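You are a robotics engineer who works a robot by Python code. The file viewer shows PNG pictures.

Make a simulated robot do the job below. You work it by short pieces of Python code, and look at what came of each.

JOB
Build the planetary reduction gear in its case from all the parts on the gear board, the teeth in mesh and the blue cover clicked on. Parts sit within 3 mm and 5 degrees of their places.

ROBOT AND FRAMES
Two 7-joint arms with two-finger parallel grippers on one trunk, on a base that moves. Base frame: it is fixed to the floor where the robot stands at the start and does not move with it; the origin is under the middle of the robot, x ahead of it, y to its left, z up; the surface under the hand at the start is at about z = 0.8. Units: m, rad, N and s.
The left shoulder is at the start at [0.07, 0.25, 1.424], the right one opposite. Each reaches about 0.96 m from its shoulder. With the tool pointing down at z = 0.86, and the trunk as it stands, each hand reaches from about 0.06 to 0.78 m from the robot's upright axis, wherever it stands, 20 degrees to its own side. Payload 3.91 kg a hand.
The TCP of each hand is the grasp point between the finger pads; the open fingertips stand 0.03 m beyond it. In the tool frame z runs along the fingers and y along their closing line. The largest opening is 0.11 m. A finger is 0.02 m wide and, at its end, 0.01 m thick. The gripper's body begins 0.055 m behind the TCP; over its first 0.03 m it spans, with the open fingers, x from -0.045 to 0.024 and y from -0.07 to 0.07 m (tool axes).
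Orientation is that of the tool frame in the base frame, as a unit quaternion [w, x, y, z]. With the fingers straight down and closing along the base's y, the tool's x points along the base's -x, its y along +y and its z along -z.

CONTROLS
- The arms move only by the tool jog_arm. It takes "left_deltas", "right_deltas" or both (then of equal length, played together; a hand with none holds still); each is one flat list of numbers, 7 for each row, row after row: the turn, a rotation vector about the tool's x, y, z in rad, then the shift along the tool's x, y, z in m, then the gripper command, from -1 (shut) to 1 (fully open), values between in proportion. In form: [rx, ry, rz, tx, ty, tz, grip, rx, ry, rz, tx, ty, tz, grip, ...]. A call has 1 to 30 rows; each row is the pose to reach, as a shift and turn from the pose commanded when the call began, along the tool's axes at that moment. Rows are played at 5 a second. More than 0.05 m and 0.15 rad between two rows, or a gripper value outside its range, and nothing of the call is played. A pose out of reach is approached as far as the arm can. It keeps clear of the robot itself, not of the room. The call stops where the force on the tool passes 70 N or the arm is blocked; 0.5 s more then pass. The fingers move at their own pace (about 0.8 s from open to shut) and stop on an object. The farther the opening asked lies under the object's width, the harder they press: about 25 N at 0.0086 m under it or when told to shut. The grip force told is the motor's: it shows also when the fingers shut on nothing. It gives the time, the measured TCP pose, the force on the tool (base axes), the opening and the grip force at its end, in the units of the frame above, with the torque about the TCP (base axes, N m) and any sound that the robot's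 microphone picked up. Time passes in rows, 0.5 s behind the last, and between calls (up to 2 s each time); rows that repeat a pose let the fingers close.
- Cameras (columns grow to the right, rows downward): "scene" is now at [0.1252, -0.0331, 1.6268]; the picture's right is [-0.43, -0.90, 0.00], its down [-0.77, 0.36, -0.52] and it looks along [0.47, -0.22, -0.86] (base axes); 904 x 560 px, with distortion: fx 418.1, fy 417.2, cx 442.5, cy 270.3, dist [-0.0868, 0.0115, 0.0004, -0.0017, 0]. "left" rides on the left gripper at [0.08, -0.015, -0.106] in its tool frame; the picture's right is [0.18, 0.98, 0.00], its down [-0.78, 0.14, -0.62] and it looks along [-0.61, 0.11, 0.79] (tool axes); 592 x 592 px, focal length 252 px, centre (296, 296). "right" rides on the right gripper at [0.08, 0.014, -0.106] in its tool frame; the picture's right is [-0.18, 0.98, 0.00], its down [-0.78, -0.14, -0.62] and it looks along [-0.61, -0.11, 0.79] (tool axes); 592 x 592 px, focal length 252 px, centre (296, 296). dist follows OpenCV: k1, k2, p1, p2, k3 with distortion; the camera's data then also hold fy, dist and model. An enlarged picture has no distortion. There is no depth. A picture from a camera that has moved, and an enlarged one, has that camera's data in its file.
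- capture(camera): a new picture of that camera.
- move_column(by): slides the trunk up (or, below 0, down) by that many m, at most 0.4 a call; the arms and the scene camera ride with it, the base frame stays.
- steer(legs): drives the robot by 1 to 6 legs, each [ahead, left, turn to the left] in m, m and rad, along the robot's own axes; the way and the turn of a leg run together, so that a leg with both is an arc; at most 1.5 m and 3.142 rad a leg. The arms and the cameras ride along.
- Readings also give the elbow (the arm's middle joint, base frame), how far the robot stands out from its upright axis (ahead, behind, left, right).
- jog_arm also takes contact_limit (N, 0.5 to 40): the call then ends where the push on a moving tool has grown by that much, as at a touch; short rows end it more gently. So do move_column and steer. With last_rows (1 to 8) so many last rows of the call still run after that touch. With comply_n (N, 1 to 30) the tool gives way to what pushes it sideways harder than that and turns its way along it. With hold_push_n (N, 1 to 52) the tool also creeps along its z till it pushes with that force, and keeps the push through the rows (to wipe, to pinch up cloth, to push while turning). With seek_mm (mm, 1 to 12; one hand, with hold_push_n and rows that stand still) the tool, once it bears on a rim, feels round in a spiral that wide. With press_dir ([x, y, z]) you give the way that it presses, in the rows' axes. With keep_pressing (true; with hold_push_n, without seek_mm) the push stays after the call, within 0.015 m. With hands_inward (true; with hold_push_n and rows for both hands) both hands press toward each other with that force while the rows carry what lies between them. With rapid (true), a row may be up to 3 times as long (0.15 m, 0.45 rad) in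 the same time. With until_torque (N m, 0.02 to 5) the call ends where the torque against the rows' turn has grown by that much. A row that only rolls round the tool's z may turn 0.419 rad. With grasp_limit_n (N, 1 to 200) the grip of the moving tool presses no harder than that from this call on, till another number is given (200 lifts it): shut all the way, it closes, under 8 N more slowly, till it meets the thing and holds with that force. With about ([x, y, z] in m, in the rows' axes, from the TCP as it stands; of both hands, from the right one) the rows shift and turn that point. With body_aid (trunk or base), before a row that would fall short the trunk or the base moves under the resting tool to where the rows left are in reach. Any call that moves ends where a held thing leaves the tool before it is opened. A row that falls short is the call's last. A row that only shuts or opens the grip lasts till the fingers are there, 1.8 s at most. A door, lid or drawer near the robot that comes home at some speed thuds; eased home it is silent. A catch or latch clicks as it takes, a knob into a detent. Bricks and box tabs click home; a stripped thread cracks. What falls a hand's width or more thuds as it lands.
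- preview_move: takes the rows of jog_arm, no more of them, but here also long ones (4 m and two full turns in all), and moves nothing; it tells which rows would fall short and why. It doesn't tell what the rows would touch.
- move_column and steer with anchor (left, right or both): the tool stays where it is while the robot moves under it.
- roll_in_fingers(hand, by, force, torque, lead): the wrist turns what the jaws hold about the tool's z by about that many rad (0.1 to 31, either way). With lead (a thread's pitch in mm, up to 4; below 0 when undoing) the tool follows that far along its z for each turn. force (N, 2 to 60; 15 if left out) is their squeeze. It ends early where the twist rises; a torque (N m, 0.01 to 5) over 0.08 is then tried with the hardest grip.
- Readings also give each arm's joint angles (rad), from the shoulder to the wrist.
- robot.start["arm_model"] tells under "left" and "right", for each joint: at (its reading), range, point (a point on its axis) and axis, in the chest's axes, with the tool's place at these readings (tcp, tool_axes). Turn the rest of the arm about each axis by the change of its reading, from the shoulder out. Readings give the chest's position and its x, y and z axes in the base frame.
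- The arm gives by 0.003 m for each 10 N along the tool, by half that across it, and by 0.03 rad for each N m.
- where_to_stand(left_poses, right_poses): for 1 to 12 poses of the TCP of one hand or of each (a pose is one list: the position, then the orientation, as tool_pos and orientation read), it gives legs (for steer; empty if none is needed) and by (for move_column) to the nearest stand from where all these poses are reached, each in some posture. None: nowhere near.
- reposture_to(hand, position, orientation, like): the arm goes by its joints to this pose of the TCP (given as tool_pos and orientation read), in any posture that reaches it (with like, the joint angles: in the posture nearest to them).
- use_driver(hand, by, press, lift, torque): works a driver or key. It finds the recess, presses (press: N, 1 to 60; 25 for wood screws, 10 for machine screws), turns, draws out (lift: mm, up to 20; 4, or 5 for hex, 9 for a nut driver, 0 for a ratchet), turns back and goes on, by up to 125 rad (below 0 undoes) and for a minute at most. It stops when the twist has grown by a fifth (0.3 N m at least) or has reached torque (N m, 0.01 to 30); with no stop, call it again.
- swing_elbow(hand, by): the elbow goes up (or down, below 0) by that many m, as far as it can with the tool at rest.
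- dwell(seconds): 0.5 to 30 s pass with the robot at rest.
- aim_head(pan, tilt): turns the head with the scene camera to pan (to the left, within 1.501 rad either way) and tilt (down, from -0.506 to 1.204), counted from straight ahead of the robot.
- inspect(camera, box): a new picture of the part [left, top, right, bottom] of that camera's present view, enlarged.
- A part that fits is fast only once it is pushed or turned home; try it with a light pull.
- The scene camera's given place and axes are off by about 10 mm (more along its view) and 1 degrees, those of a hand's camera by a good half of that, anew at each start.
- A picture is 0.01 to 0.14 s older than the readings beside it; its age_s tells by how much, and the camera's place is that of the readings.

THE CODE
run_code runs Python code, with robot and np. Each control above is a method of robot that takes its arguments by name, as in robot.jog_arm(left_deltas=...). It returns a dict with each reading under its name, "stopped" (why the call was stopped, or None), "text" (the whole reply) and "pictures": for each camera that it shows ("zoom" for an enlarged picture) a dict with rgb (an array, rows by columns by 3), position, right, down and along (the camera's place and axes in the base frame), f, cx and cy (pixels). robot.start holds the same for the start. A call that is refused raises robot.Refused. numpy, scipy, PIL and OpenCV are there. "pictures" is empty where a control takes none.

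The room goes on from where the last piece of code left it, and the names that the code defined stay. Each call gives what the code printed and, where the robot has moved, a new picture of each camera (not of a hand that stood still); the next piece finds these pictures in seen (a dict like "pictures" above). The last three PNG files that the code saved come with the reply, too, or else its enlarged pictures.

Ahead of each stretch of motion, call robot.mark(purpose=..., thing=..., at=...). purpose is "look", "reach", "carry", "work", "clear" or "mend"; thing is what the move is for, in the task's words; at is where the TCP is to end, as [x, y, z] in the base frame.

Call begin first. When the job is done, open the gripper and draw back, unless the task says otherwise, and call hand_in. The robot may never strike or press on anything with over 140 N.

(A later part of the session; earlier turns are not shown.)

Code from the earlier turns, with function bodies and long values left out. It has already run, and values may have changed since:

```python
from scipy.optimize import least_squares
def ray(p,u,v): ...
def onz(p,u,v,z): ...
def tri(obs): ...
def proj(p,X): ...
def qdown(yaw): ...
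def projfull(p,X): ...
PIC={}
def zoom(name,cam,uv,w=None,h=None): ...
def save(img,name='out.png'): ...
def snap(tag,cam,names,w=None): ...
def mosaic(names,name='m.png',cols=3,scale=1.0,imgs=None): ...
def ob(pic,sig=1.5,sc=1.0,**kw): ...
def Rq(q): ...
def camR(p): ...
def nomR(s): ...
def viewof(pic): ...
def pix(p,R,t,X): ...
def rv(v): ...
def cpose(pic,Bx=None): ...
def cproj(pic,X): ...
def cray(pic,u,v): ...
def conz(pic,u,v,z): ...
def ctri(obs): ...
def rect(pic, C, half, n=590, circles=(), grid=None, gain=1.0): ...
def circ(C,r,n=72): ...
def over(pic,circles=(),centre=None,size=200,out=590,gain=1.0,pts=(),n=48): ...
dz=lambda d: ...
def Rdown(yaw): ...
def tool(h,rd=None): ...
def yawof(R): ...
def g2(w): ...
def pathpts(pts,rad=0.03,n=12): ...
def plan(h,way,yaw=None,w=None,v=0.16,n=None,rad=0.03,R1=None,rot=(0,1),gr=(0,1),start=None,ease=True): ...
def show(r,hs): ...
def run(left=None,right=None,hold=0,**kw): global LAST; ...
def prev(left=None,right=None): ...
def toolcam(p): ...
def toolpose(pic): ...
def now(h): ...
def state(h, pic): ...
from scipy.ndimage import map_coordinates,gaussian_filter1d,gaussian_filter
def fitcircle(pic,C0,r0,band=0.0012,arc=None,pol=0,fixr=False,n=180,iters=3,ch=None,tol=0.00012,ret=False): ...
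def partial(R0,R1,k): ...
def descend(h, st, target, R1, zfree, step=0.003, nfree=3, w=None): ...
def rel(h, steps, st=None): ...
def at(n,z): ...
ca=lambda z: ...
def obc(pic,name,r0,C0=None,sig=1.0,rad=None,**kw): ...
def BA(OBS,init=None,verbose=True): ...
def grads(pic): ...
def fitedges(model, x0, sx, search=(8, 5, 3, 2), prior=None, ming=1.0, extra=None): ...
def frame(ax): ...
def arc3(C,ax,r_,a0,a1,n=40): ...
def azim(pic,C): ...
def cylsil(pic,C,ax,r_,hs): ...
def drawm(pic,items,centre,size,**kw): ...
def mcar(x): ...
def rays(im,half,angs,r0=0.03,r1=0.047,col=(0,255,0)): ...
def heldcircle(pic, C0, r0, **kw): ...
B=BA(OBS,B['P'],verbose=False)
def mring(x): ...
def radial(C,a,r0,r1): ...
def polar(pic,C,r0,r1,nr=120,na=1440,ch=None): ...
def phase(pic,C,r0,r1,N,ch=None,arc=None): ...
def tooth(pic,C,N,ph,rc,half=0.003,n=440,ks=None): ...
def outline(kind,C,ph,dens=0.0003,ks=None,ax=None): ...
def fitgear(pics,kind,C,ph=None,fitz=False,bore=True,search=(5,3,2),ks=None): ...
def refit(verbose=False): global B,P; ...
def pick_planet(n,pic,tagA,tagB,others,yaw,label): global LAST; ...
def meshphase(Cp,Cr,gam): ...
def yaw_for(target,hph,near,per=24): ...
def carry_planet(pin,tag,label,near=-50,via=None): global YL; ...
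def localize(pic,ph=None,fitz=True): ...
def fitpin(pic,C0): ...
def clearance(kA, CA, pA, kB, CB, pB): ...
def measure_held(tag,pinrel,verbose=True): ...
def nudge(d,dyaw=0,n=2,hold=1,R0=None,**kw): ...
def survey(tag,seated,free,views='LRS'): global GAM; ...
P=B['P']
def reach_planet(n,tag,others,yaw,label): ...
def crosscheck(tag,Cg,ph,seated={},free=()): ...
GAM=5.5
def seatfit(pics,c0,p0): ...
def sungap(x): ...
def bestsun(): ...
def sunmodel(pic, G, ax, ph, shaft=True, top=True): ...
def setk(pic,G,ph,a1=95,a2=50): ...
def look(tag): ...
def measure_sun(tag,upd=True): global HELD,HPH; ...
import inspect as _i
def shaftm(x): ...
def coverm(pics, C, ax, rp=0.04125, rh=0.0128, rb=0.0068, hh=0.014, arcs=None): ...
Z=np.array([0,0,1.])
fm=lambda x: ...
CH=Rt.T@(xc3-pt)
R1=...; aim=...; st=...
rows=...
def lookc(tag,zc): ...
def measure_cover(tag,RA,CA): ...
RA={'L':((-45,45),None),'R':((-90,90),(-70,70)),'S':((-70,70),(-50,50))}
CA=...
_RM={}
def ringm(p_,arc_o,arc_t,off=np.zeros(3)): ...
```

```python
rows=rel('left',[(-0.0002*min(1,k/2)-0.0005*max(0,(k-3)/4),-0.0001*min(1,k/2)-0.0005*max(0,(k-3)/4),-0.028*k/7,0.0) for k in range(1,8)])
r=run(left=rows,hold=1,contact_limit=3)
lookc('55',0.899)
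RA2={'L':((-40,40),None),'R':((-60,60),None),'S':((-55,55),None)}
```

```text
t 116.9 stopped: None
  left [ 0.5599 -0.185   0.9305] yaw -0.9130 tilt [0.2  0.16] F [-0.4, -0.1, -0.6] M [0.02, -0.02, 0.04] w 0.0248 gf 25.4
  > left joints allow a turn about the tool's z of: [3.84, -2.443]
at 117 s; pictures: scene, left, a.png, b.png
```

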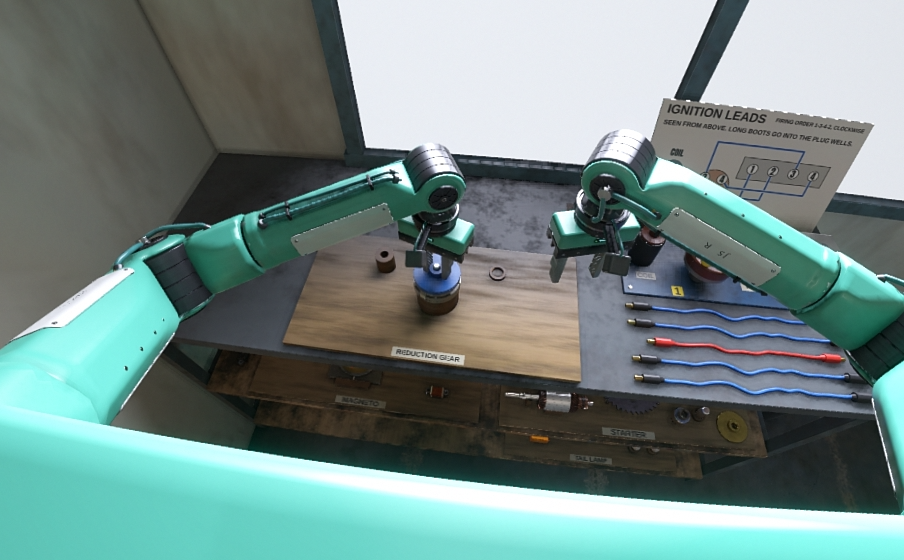

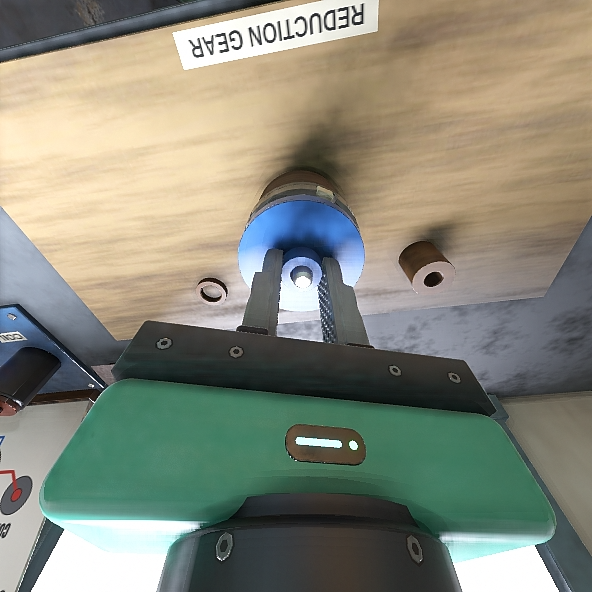

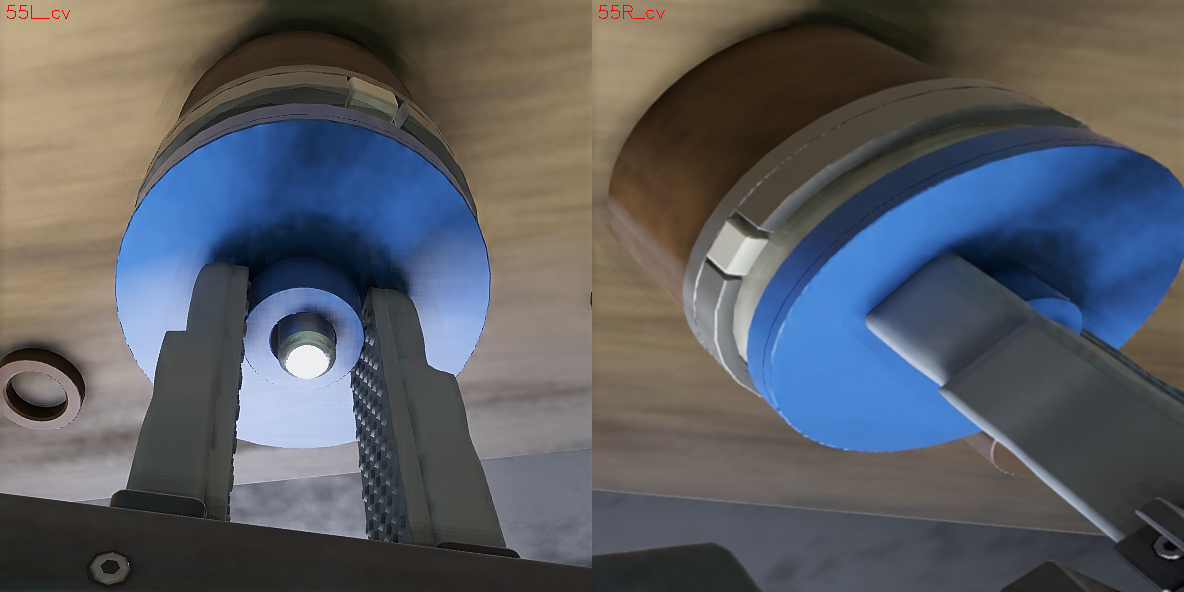

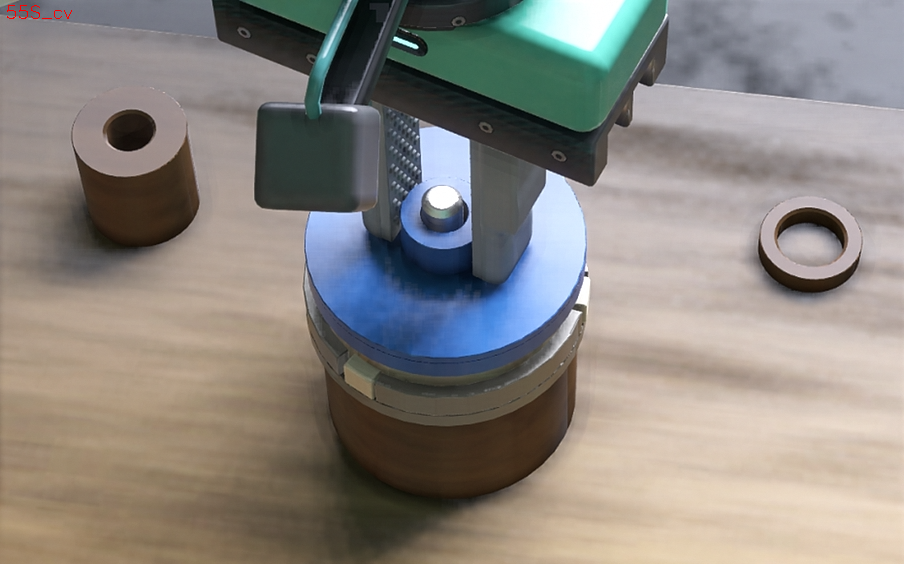

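```python
def register(p_,ref,X,zprior=0.0005):
    # shift of the view p_ so that the fixed points X look as in ref
    B['v'][viewof(p_)]=np.zeros(6);x=np.zeros(3)
    for sg in (3,1.5,0.9):
        def feat(pic):
            g=np.log(PIC[pic]['rgb'].astype(float).mean(-1)+8);return gaussian_filter(g,sg)-gaussian_filter(g,sg*4)
        fa,fb=feat(ref),feat(p_);ua=cproj(ref,X)-.5;a=map_coordinates(fa,[ua[:,1],ua[:,0]],order=1,mode='nearest')
        ub=cproj(p_,X)-.5;ok=np.ones(len(X),bool)
        for u,f in ((ua,fa),(ub,fb)): ok&=(u>4).all(1)&(u[:,0]<f.shape[1]-4)&(u[:,1]<f.shape[0]-4)
        def f(x):
            u=cproj(p_,X[ok]+x/1000)-.5;return np.r_[(map_coordinates(fb,[u[:,1],u[:,0]],order=1,mode='nearest')-a[ok])/0.03,x[2]/(zprior*1000)*3]
        s=least_squares(f,x,loss='soft_l1',diff_step=None,x_scale=1.0,jac='3-point');x=s.x
    B['v'][viewof(p_)]=np.r_[0,0,0,-x/1000];return -x,float(np.median(np.abs(s.fun))),int(ok.sum())
def casepts(p_,half=60):
    C=np.array([0.5613,-0.1850,0]);az=azim(p_,C+dz(.87))
    return np.vstack([arc3(C+dz(z),Z,RC,az-half,az+half,120) for z in np.arange(0.858,0.8735,0.0005)])
# case radius from the earlier picture
p_='51R_ring';az=azim(p_,P['rng'])
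RC=0.0445
xr,e=fitedges(lambda x:[(q,arc3(np.array([0.5613,-0.1850,0.874]),Z,x[0],azim(q,P['rng'])-50,azim(q,P['rng'])+10)) for q in ['51R_ring','51S_ring','50L_ring']],[RC],[1e-3],search=(6,4,2));print('case r',xr,e);RC=float(xr[0])
def measure_cover2(tag,refs,CA):
    pics=[tag+v+'_cv' for v in 'LRS']
    for v,p_ in zip('LRS',pics):
        if refs.get(v): print(v,register(p_,refs[v],casepts(p_,50 if v=='L' else 65)))
    Rt,pt=toolpose(pics[0]);C0=pt+Rt@CH
    A={p_:CA[v] for v,p_ in zip('LRS',pics)}
    def fm(x,ps=pics):
        ax=np.array([x[3],x[4],1.]);ax/=np.linalg.norm(ax)
        return coverm(ps,x[:3],ax,0.04125,0.0127,0.007,0.0132,A)
    x0=np.r_[C0,-Rt[0,2],-Rt[1,2]]
    print('pred rel',((C0-P['rng'])*1000).round(2),'tool lean',np.degrees(x0[3:5]))
    for p_ in pics:
        x,e=fitedges(lambda x:fm(x,[p_]),x0,[1e-3]*3+[.01,.01],search=(7,5,3,2),prior=np.array([.002,.002,.0003,.003,.003]))
        print(p_,((x[:3]-P['rng'])*1000).round(2),np.degrees(x[3:5]).round(2),round(e,2))
    x,e=fitedges(fm,x0,[1e-3]*3+[.01,.01],search=(7,5,3,2),prior=np.array([.002,.002,.002,.02,.02]))
    print('joint',((x[:3]-P['rng'])*1000).round(2),np.degrees(x[3:5]).round(2),round(e,2))
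    it=fm(x)+[(q,arc3(np.array([0.5613,-0.1850,0.874]),Z,RC,azim(q,P['rng'])-70,azim(q,P['rng'])+70)) for q in pics];c=(x[:3]+P['rng'])/2
    mosaic(None,'c.png',imgs=[drawm(pics[0],it,c,480),drawm(pics[1],it,c,560),drawm(pics[2],it,c,380)])
    return x
CA['R']={'plate':[(-110,110)],'hub':[],'bore':[],'foot':[]}
CA['L']['bore']=[(-60,60)];CA['S']['bore']=[(-60,60)]
xc=measure_cover2('55',{'L':'48L_ring','R':'51R_ring','S':'48S_ring'},CA)
```

```text
case r [0.0439] 0.4778576673256145
L (array([ 1.9699,  0.0208, -1.6894]), 0.6088369680949326, 3295)
R (array([ 0.694 , -0.8872,  0.6259]), 0.28837240416397436, 3830)
S (array([ 0.0199, -0.4446,  0.3486]), 0.2503428120293571, 3840)
pred rel [-0.36 -0.17  7.82] tool lean [-0.1859 -0.0773]
55L_cv [-0.25 -0.22  7.63] [-0.43  0.04] 0.24
55R_cv [-1.63 -0.61 10.47] [-0.22 -0.62] 0.26
55S_cv [ 0.18 -0.37  7.89] [-0.23 -0.05] 0.25
joint [-0.52 -0.02  8.52] [0.52 0.16] 0.51
at 117 s; pictures: c.png
```

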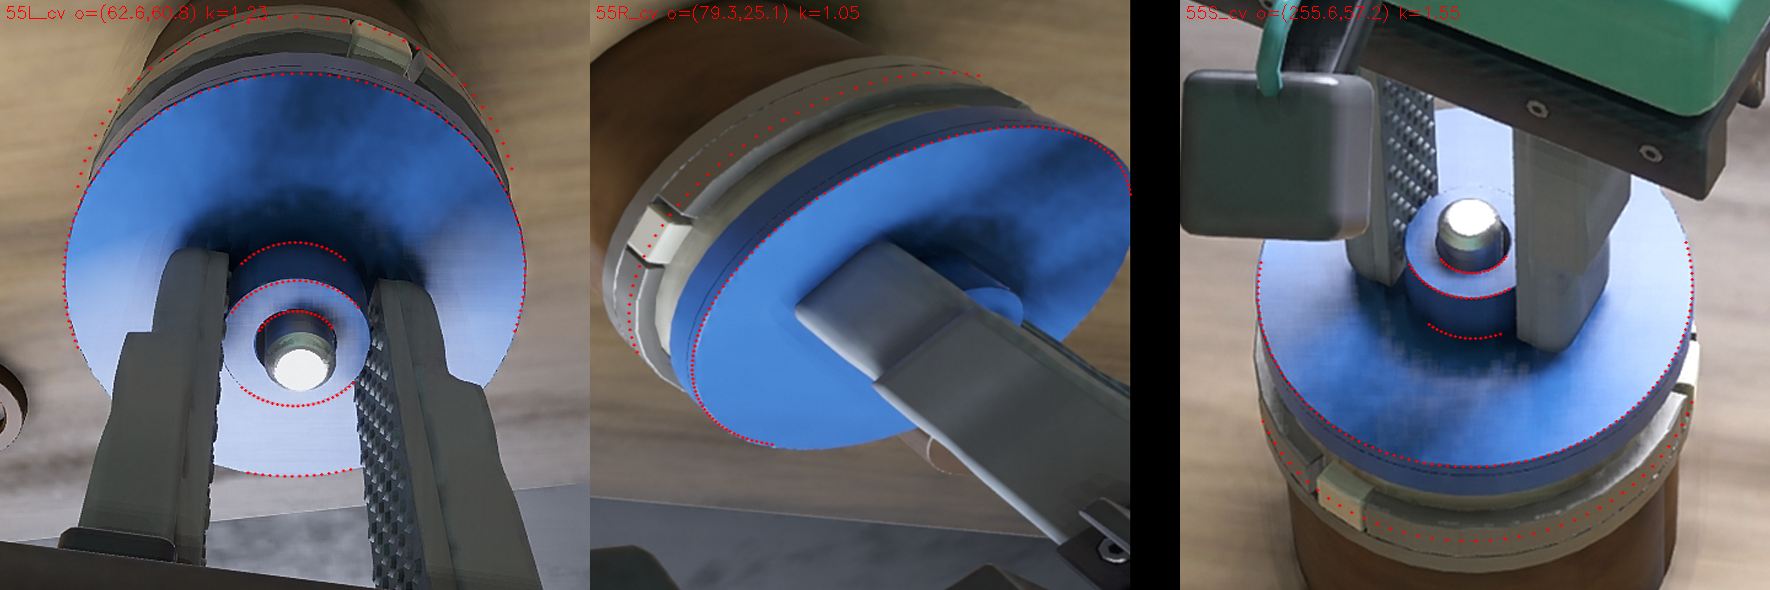

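```python
xr,e=fitedges(lambda x:[(q,arc3(np.array([0.5613,-0.1850,x[1]]),Z,x[0],azim(q,P['rng'])-60,azim(q,P['rng'])+10)) for q in ['51R_ring','51S_ring','50L_ring']],[0.0418,0.874],[1e-3]*2,search=(3,2));print('case r',xr,e);RC=float(xr[0])
def casepts(p_,half=60):
    C=np.array([0.5613,-0.1850,0]);az=azim(p_,C+dz(.87))
    return np.vstack([arc3(C+dz(z),Z,RC,az-half,az+half,120) for z in np.arange(0.856,0.8725,0.0005)])
for v,ref in {'L':'48L_ring','R':'51R_ring','S':'48S_ring'}.items():
    p_='55'+v+'_cv';print(v,register(p_,ref,casepts(p_,50 if v=='L' else 65),zprior=0.00005))
xc=measure_cover2('55',{},CA)
```

```text
case r [0.0422 0.8753] 0.6866998515545752
L (array([ 1.5863,  0.1276, -0.0507]), 0.9565487363959078, 3915)
R (array([ 1.0503, -0.6711,  0.1353]), 0.2623775209169066, 4080)
S (array([ 0.2027, -0.5232,  0.005 ]), 0.27073985801480327, 4080)
pred rel [-0.74 -0.07  9.46] tool lean [-0.1859 -0.0773]
55L_cv [-0.64 -0.11  9.27] [-0.43  0.04] 0.24
55R_cv [-1.24 -0.37  9.94] [-0.23 -0.61] 0.26
55S_cv [-0.08 -0.27  8.29] [-0.22 -0.04] 0.25
joint [-0.64 -0.07  9.26] [-0.43 -0.19] 0.25
at 117 s; pictures: c.png
```

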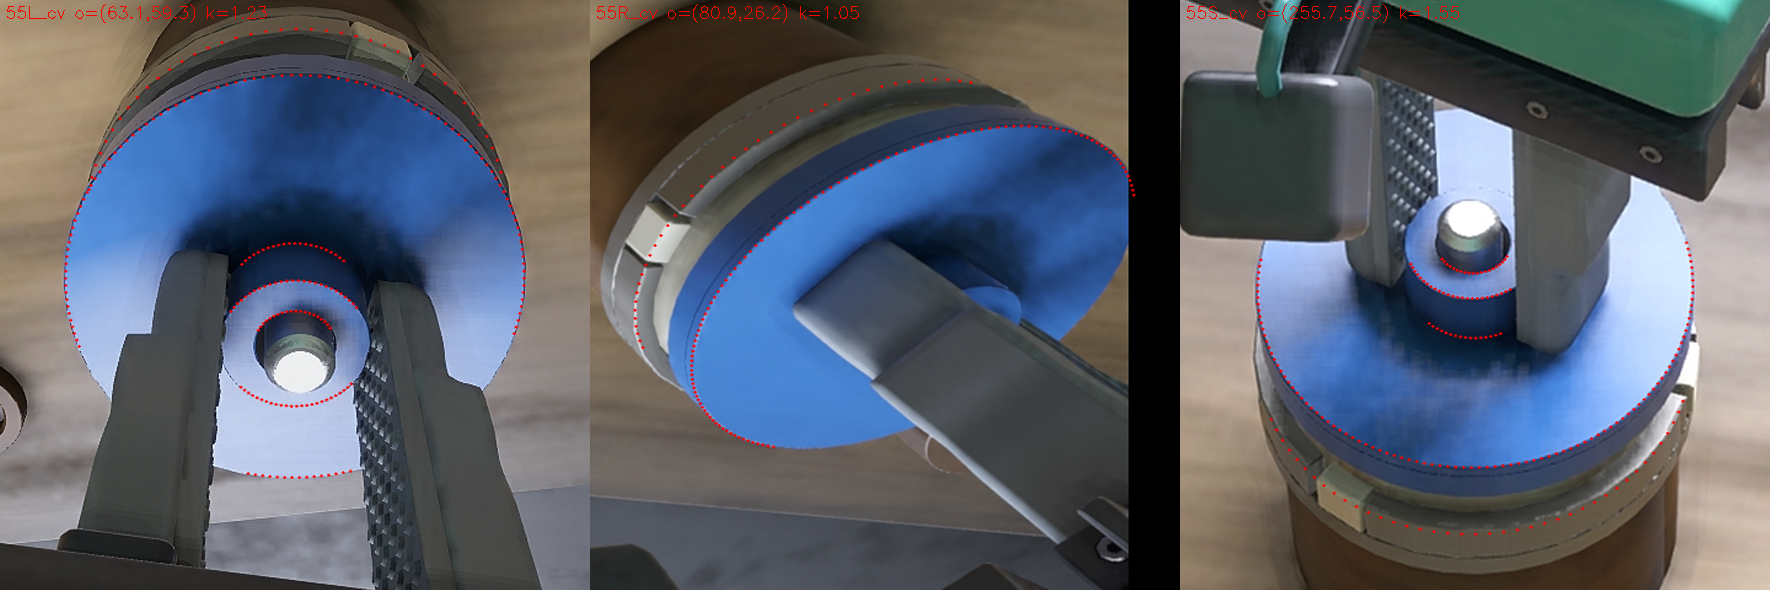

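```python
rows=rel('left',[(0.0006,0.0003,0.0,0.0)]+[(0.0006,0.0003,-0.0015*k,0.0) for k in range(1,7)])
r=run(left=rows,hold=1,contact_limit=4)
print([ (k,v) for k,v in r.items() if k not in('pictures','text') and not k.startswith('right')])
lookc('56',0.892)
```

```text
t 118.9 stopped: stopped in row 8 (left hand): the force on the tool changed by as much as was asked; the commanded pose now lies on the row's line, as far along as the tool got
  left [ 0.5606 -0.1849  0.9234] yaw -0.9130 tilt [0.2  0.16] F [2.5, -1.2, -1.8] M [-0.03, 0.04, 0.03] w 0.0248 gf 25.0
  > left joints allow a turn about the tool's z of: [3.84, -2.618]
  > heard: snap
  > stopped in row 8 (left hand): the force on the tool changed by as much as was asked; the commanded pose now lies on the row's line, as far along as the tool got
[('stopped', "stopped in row 8 (left hand): the force on the tool changed by as much as was asked; the commanded pose now lies on the row's line, as far along as the tool got"), ('clock', 118.9), ('left_tool_pos', [0.5606, -0.1849, 0.9234]), ('left_orientation', [0.001, 0.441, 0.898, 0.002]), ('left_wrist_force', [2.5, -1.2, -1.8]), ('left_moment', [-0.03, 0.04, 0.03]), ('left_grip_width', 0.0248), ('left_grip_force', 25.0), ('left_joint angles', [0.911, 0.408, -1.19, 1.681, 0.976, -1.698, 0.77]), ('left_elbow', [0.5828, 0.1864, 1.0777]), ("left joints allow a turn about the tool's z of", [3.84, -2.618]), ('trunk travel left (down, up)', [-0.738, 0.202]), ('robot x, y, heading', [0.0583, 0.0522, -0.569]), ('stands out', [0.604, 0.29, 0.47, 0.557]), ('chest position', [0.0619, 0.0516, 1.3038]), ('chest axes', [[0.8431, -0.5377, -0.0043], [0.5377, 0.8431, 0.0003], [0.0034, -0.0025, 1.0]]), ('head pan, tilt', [0.119, 0.949]), ('heard', 'snap'), ('stopped in row 8 (left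 hand)', "the force on the tool changed by as much as was asked; the commanded pose now lies on the row's line, as far along as the tool got")]
at 119 s; pictures: scene, left, a.png, b.png
```

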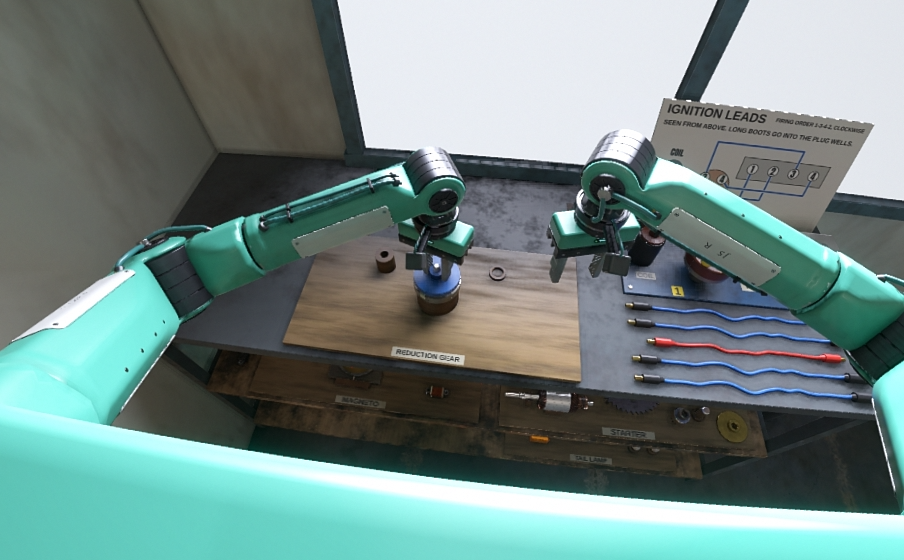

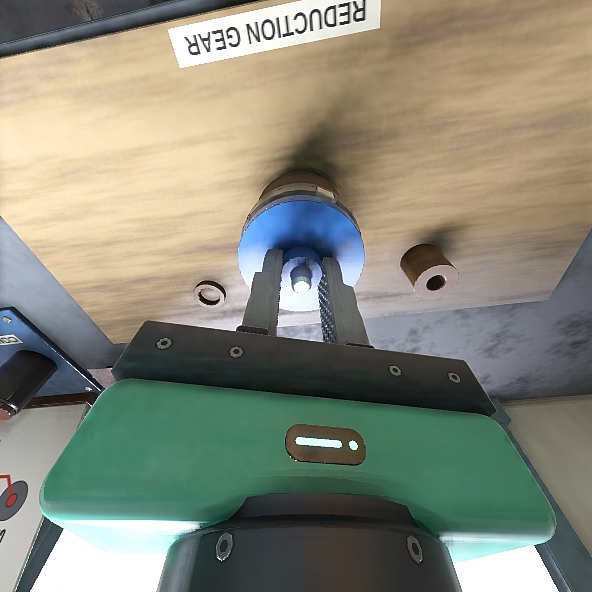

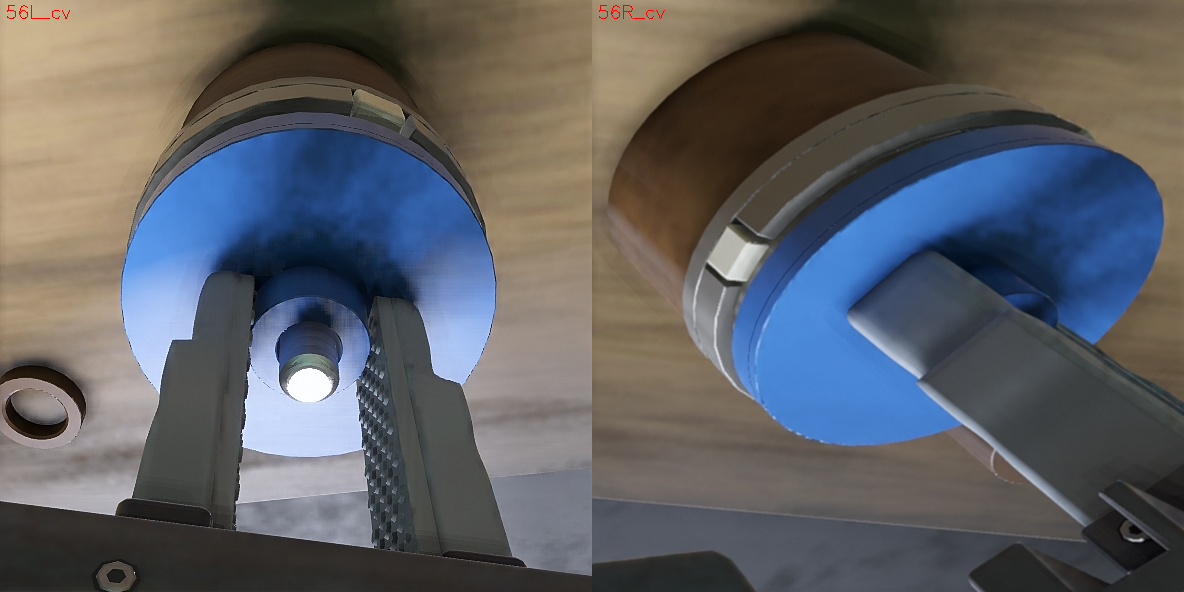

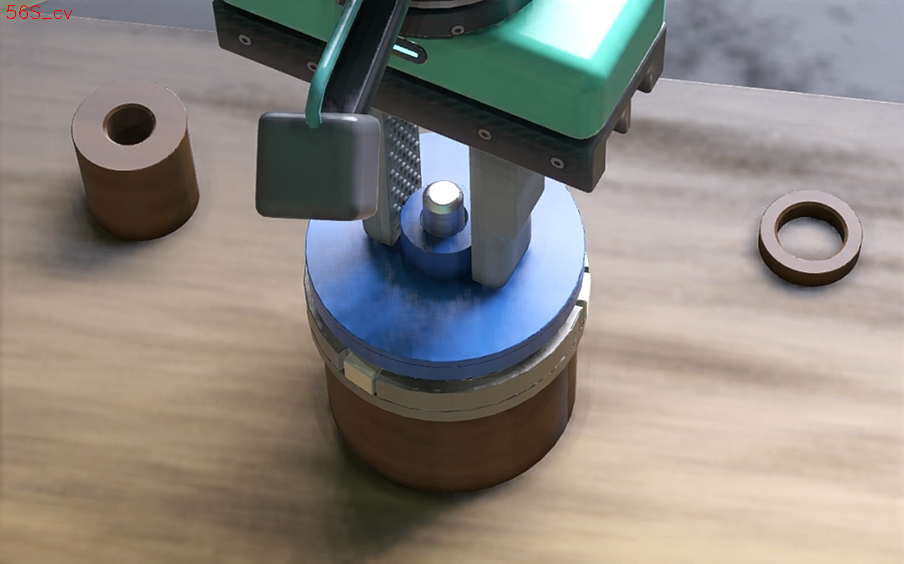

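```python
for v,ref in {'L':'48L_ring','R':'51R_ring','S':'48S_ring'}.items():
    p_='56'+v+'_cv';print(v,register(p_,ref,casepts(p_,50 if v=='L' else 65),zprior=0.00005))
xc=measure_cover2('56',{},CA)
```

```text
L (array([ 1.027 ,  0.2289, -1.1377]), 1.0290273531962086, 3915)
R (array([ 0.9643, -1.0726,  0.939 ]), 0.29421207963022955, 4080)
S (array([ 0.7229, -0.62  , -0.0045]), 0.34869800766022957, 4080)
pred rel [ 0.48 -0.11  2.88] tool lean [-0.1105  0.0125]
56L_cv [ 0.57 -0.17  2.8 ] [-0.15  0.11] 0.26
56R_cv [-0.5  -0.71  4.28] [-0.05 -0.5 ] 0.26
56S_cv [ 0.9  -0.31  2.32] [-0.13  0.03] 0.24
joint [ 0.51 -0.12  2.97] [-0.11 -0.11] 0.28
at 119 s; pictures: c.png
```

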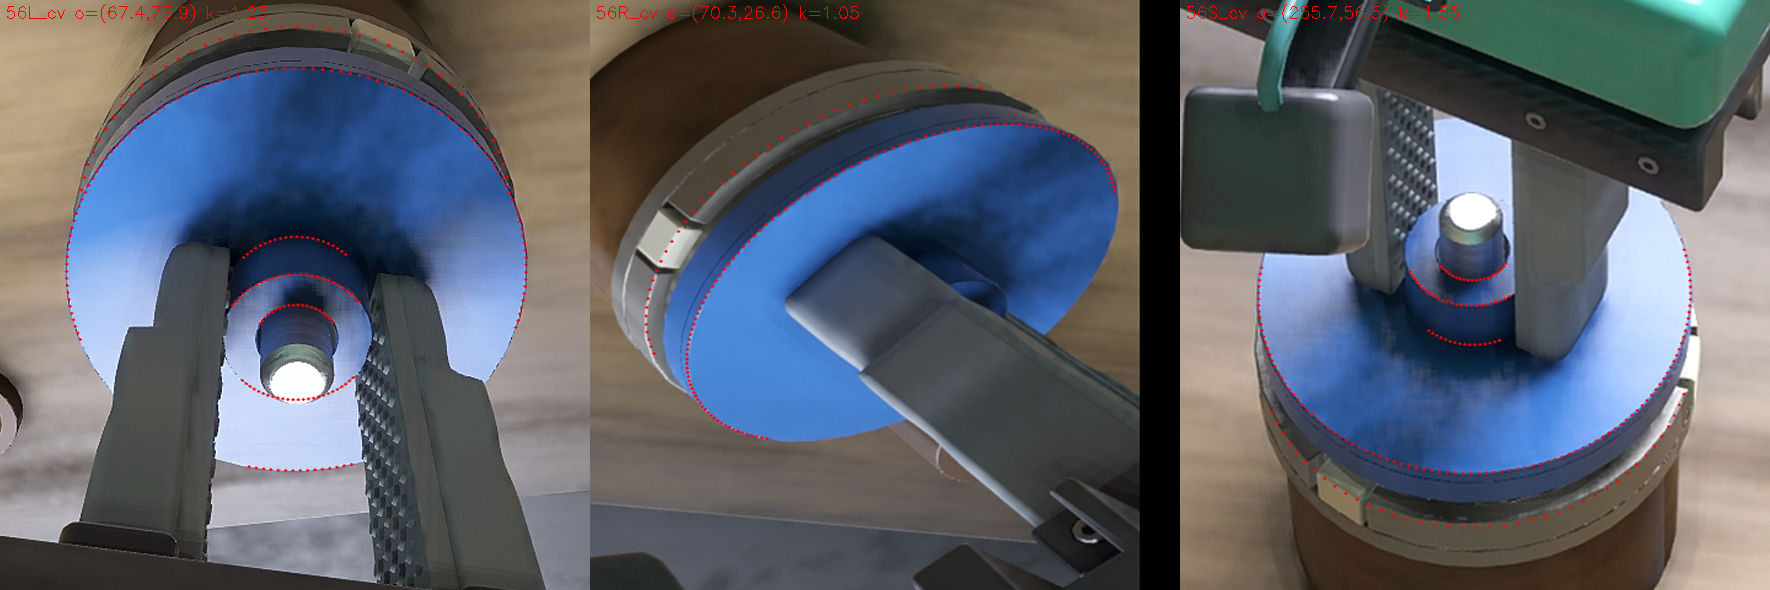

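```python
robot.mark(purpose='work',thing='blue cover',at=[0.5607,-0.1850,0.923])
z0=now('left')[1].copy()
r=run(left=rel('left',[(0,0,-0.0016*k,0.0) for k in range(1,4)]),hold=1,contact_limit=14)
print(r.get('heard'),(now('left')[1]-z0)*1000)
```

```text
t 119.9 stopped: None
  left [ 0.5605 -0.1849  0.9234] yaw -0.9130 tilt [0.26 0.  ] F [3.0, 1.7, 8.4] M [0.08, 0.01, -0.02] w 0.0248 gf 25.4
  > left joints allow a turn about the tool's z of: [3.84, -2.618]
None [-0.098  -0.0433  0.0021]
at 120 s; pictures: scene
```

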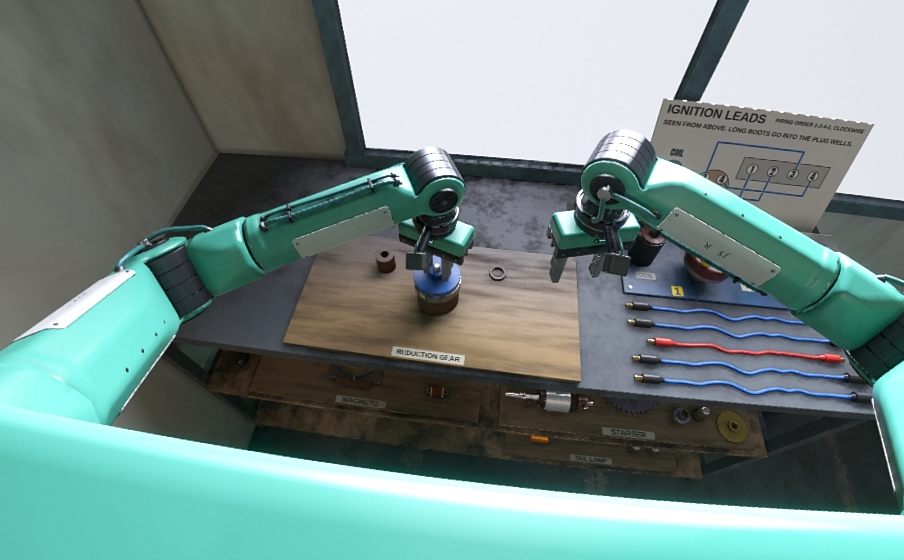

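```python
r=run(left=rel('left',[(0,0,0.002,0.0),(0,0,0.004,0.0)]),contact_limit=9)
f0=r['left_wrist_force'][2]
up=float(np.clip((f0+4.5)/2.1,0.5,3.0))/1000
r=run(left=rel('left',[(0,0,up/2,0.0),(0,0,up,0.0)]),hold=2,contact_limit=float(np.clip(f0+5,1,6)))
print(f0,up,r.get('heard'),(now('left')[1]-z0)*1000);print([l for l in r['text'].split('\n') if 'mean' in l])
lookc('57',0.892)
for v,ref in {'L':'56L_cv','R':'51R_ring','S':'48S_ring'}.items():
    p_='57'+v+'_cv';print(v,register(p_,ref,casepts(p_,50 if v=='L' else 65),zprior=0.00005))
xc=measure_cover2('57',{},CA)
```

```text
t 120.6 stopped: None
  left [ 0.5605 -0.1849  0.9234] yaw -0.9130 tilt [0.26 0.  ] F [3.1, 1.6, -1.1] M [-0.03, -0.02, 0.01] w 0.0248 gf 25.8
  > left joints allow a turn about the tool's z of: [3.84, -2.618]
t 121.9 stopped: stopped in row 4 (left hand): the force on the tool changed by as much as was asked; the commanded pose now lies on the row's line, as far along as the tool got
  left [ 0.5603 -0.1854  0.9234] yaw -0.9130 tilt [0.2  0.16] F [1.0, 1.1, -1.6] M [-0.01, -0.01, 0.01] w 0.0248 gf 25.0
  > left joints allow a turn about the tool's z of: [3.84, -2.618]
  > stopped in row 4 (left hand): the force on the tool changed by as much as was asked; the commanded pose now lies on the row's line, as far along as the tool got
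-1.1 0.001619047619047619 None [-0.2927 -0.4804 -0.0302]
['left_mean force: [1.5, 0.04, -5.16]', 'right_mean force: [0.3, 0.69, -0.5]']
L (array([ 1.3123,  0.7029, -1.1121]), 0.4389370133961915, 4080)
R (array([ 0.7688, -1.5457,  0.0611]), 0.30289839341560465, 4080)
S (array([ 0.8611, -0.1385, -0.0028]), 0.3882490658670602, 4080)
pred rel [ 0.49 -0.11  2.84] tool lean [-0.1378  0.0239]
57L_cv [ 0.57 -0.17  2.77] [-0.15  0.12] 0.25
57R_cv [-0.77 -0.93  4.69] [-0.05 -0.58] 0.27
57S_cv [ 1.46 -0.54  1.39] [-0.14  0.01] 0.22
joint [ 0.49 -0.12  2.98] [-0.04 -0.12] 0.29
at 122 s; pictures: scene, a.png, b.png, c.png
```

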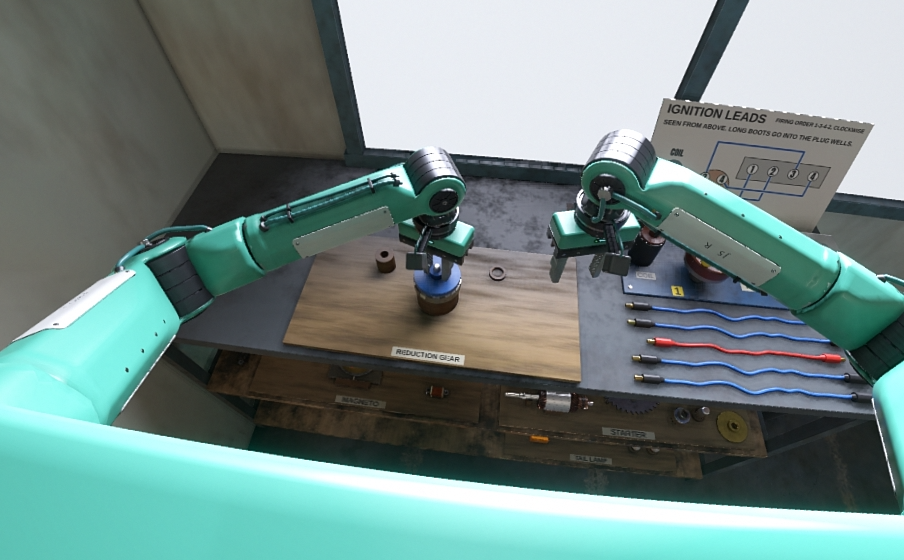

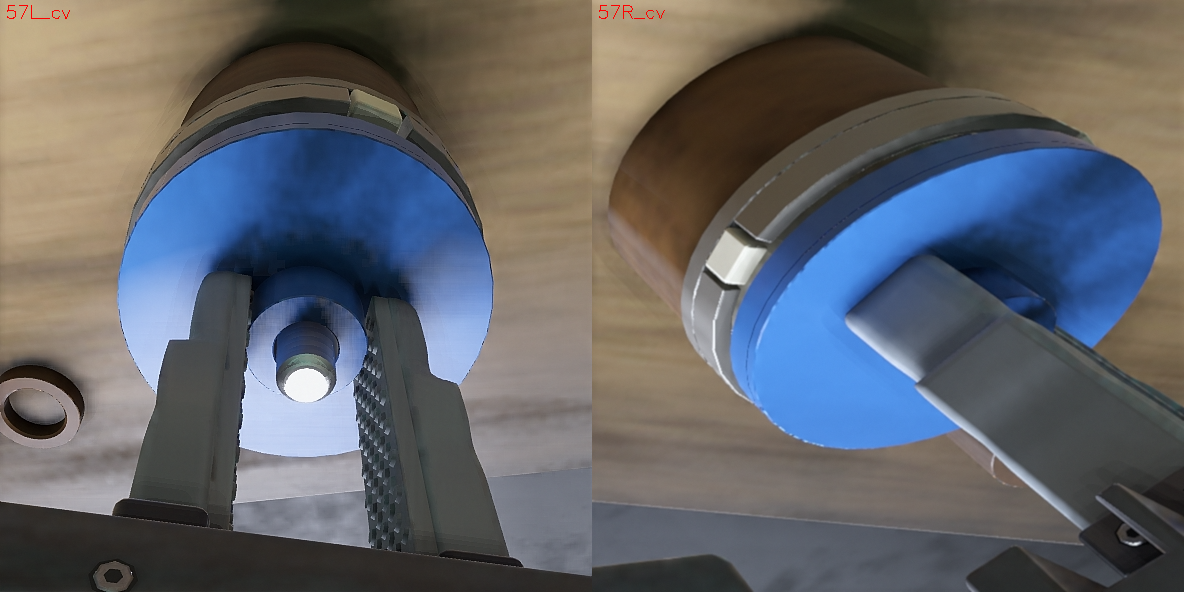

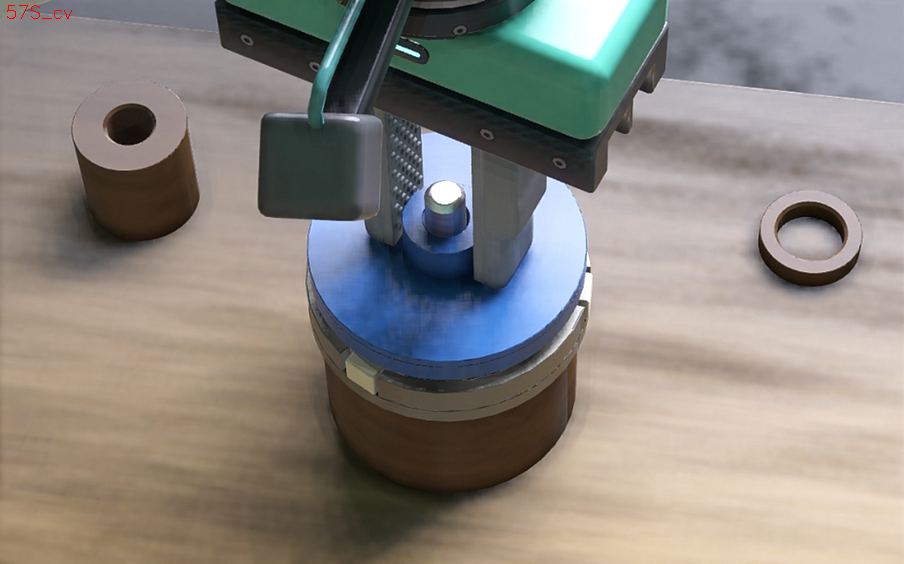

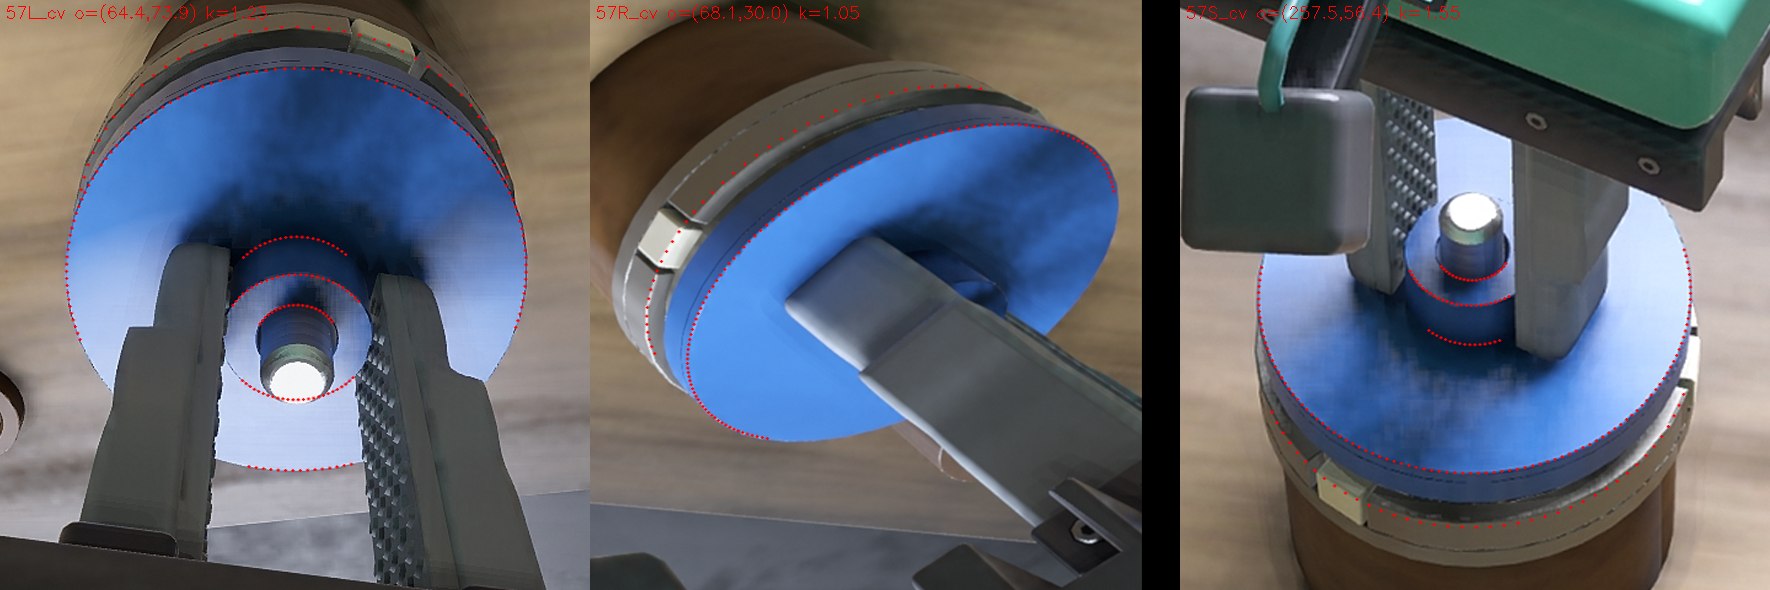

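```python
st=now('left');end=st[1]+np.array([-0.005,0.07,0.10])
robot.mark(purpose='clear',thing='blue cover',at=[float(v) for v in end])
R0=st[0]
rows=np.vstack([rel('left',[(0,0,0,0.046)],st),plan('left',[st[1]+dz(0.055),end],R1=R0,start=st,v=0.15,rad=0.025)])
rows[1:,6]=g2(0.05)
r=run(left=rows)
print(r.get('heard'))
a=snap('58L','left',[('cv',P['rng'])],w={'cv':150})+snap('58R','right',[('cv',P['rng']+dz(.004))],w={'cv':150});s=snap('58S','scene',[('cv',P['rng'])])
mosaic(a,'a.png');mosaic(s,'b.png')
z=robot.inspect(camera='scene',box=[270,200,600,400])['pictures']['zoom']['rgb']
from PIL import Image
Image.fromarray(np.array(z,np.uint8)).save('c.png')
```

```text
t 123.9 stopped: None
  left [ 0.5543 -0.1153  1.0246] yaw -0.9139 tilt [ 0.21 -0.1 ] F [0.2, 0.4, -0.5] M [-0.02, -0.02, -0.01] w 0.0497 gf 0.1
  > left joints allow a turn about the tool's z of: [3.84, -2.094]
None
at 124 s; pictures: scene, left, a.png, b.png, c.png
```

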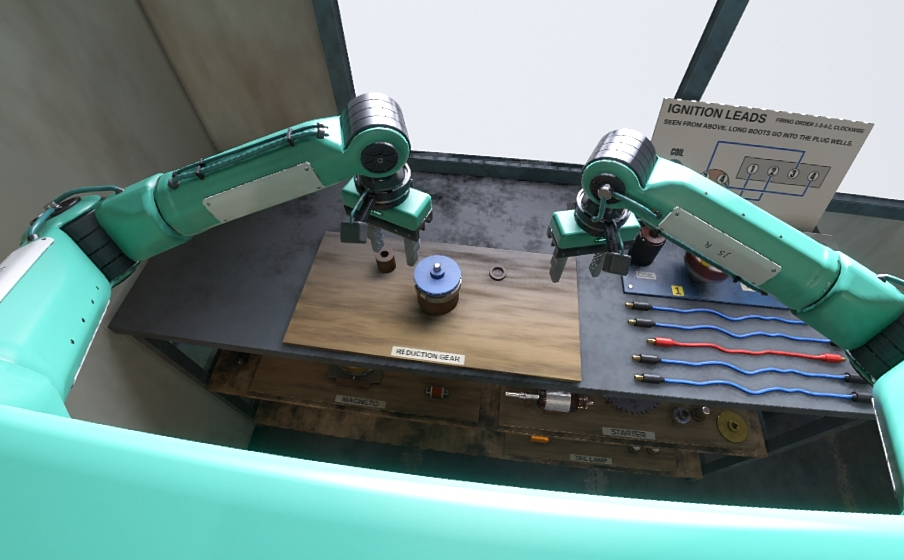

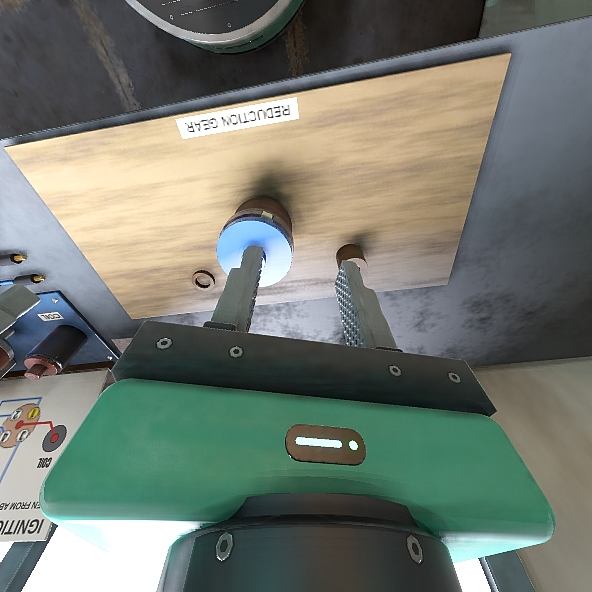

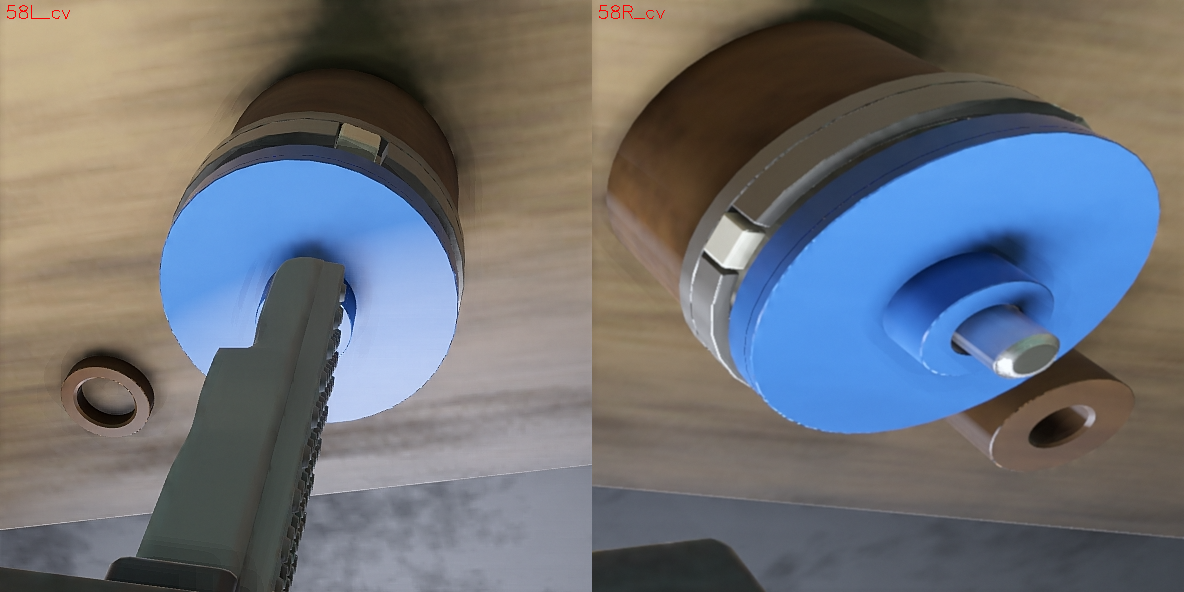

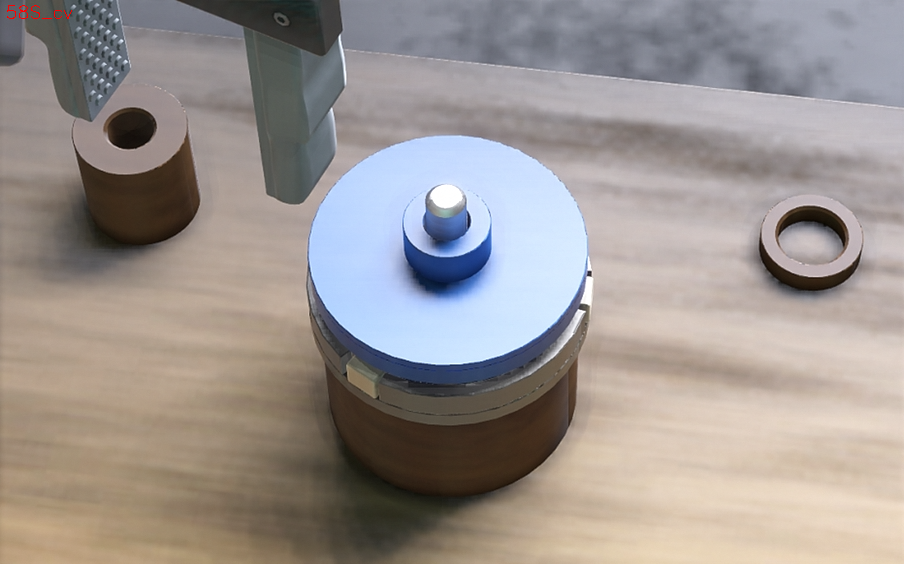

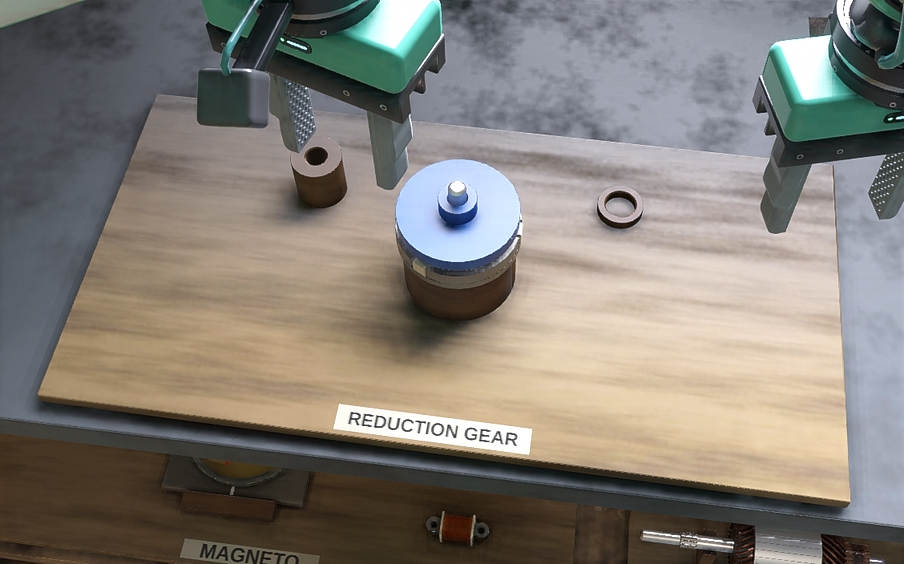

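```python
for v,ref in {'L':'57L_cv','R':'51R_ring','S':'48S_ring'}.items():
    p_='58'+v+'_cv';print(v,register(p_,ref,casepts(p_,50 if v=='L' else 65),zprior=0.00005))
pics=['58L_cv','58R_cv','58S_cv']
A={'58L_cv':{'plate':[(-130,130)],'hub':[],'bore':[],'foot':[]},'58R_cv':{'plate':[(-180,180)],'hub':[(-100,100)],'bore':[],'foot':[(-60,60)]},'58S_cv':{'plate':[(-180,180)],'hub':[(-110,110)],'bore':[],'foot':[(-60,60)]}}
def fm(x):
    ax=np.array([x[3],x[4],1.]);ax/=np.linalg.norm(ax)
    return coverm(pics,x[:3],ax,0.04125,0.0127,0.007,0.0132,A)
x,e=fitedges(fm,np.r_[P['rng']+dz(.003),0,0],[1e-3]*3+[.01,.01],search=(7,5,3,2),prior=np.array([.003,.003,.003,.03,.03]))
print('cover rel. ring top (mm)',((x[:3]-P['rng'])*1000).round(2),'tilt deg',np.degrees(x[3:5]).round(2),e)
# shaft top now and before the cover went on
def topm(ps,C): return [(q,arc3(C,Z,0.0041,0,360,40)) for q in ps]
for ps in (['51R_ring','51S_ring'],['58R_cv','58S_cv']):
    t,e=fitedges(lambda c:topm(ps,c),np.r_[P['rng'][:2]+.0005,0.9175],[1e-3]*3,search=(5,3,2));print(ps,'shaft top',((t-P['rng'])*1000).round(2),e)
it=fm(x)+topm(ps,t)
# case against its stand: stand's own shift in the same picture
Cs=np.array([0.5613,-0.185,0]);az=azim('58S_cv',Cs+dz(.83))
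keep=B['v']['58S'].copy()
X=np.array([[0.558+a,-0.315+b,0.817] for a in np.arange(-.02,.02,.001) for b in np.arange(-.02,.02,.001)])
print('board shift',register('58S_cv','48S_ring',X,zprior=0.00005),'case',keep[3:]*1000);B['v']['58S']=keep
mosaic(None,'c.png',imgs=[drawm(pics[0],it,x[:3],480),drawm(pics[1],it,x[:3],560),drawm(pics[2],it,x[:3],380)])
```

```text
L (array([0.8632, 0.0406, 0.0137]), 1.430649418993076, 4080)
R (array([ 0.6502, -1.5296,  0.2102]), 0.29515876065054836, 4080)
S (array([ 0.9267, -0.0931, -0.0051]), 0.3633865304485007, 4080)
cover rel. ring top (mm) [0.44 0.08 3.28] tilt deg [-0.32 -0.52] 0.2775950866022438
['51R_ring', '51S_ring'] shaft top [ 0.48  0.68 29.58] 0.7723556940910492
['58R_cv', '58S_cv'] shaft top [-0.57  0.21 29.92] 0.43083453454700543
board shift (array([ 0.2071, -0.4894,  0.    ]), 0.1678716314094495, 1600) case [ 0.9267 -0.0931 -0.0051]
at 124 s; pictures: c.png
```

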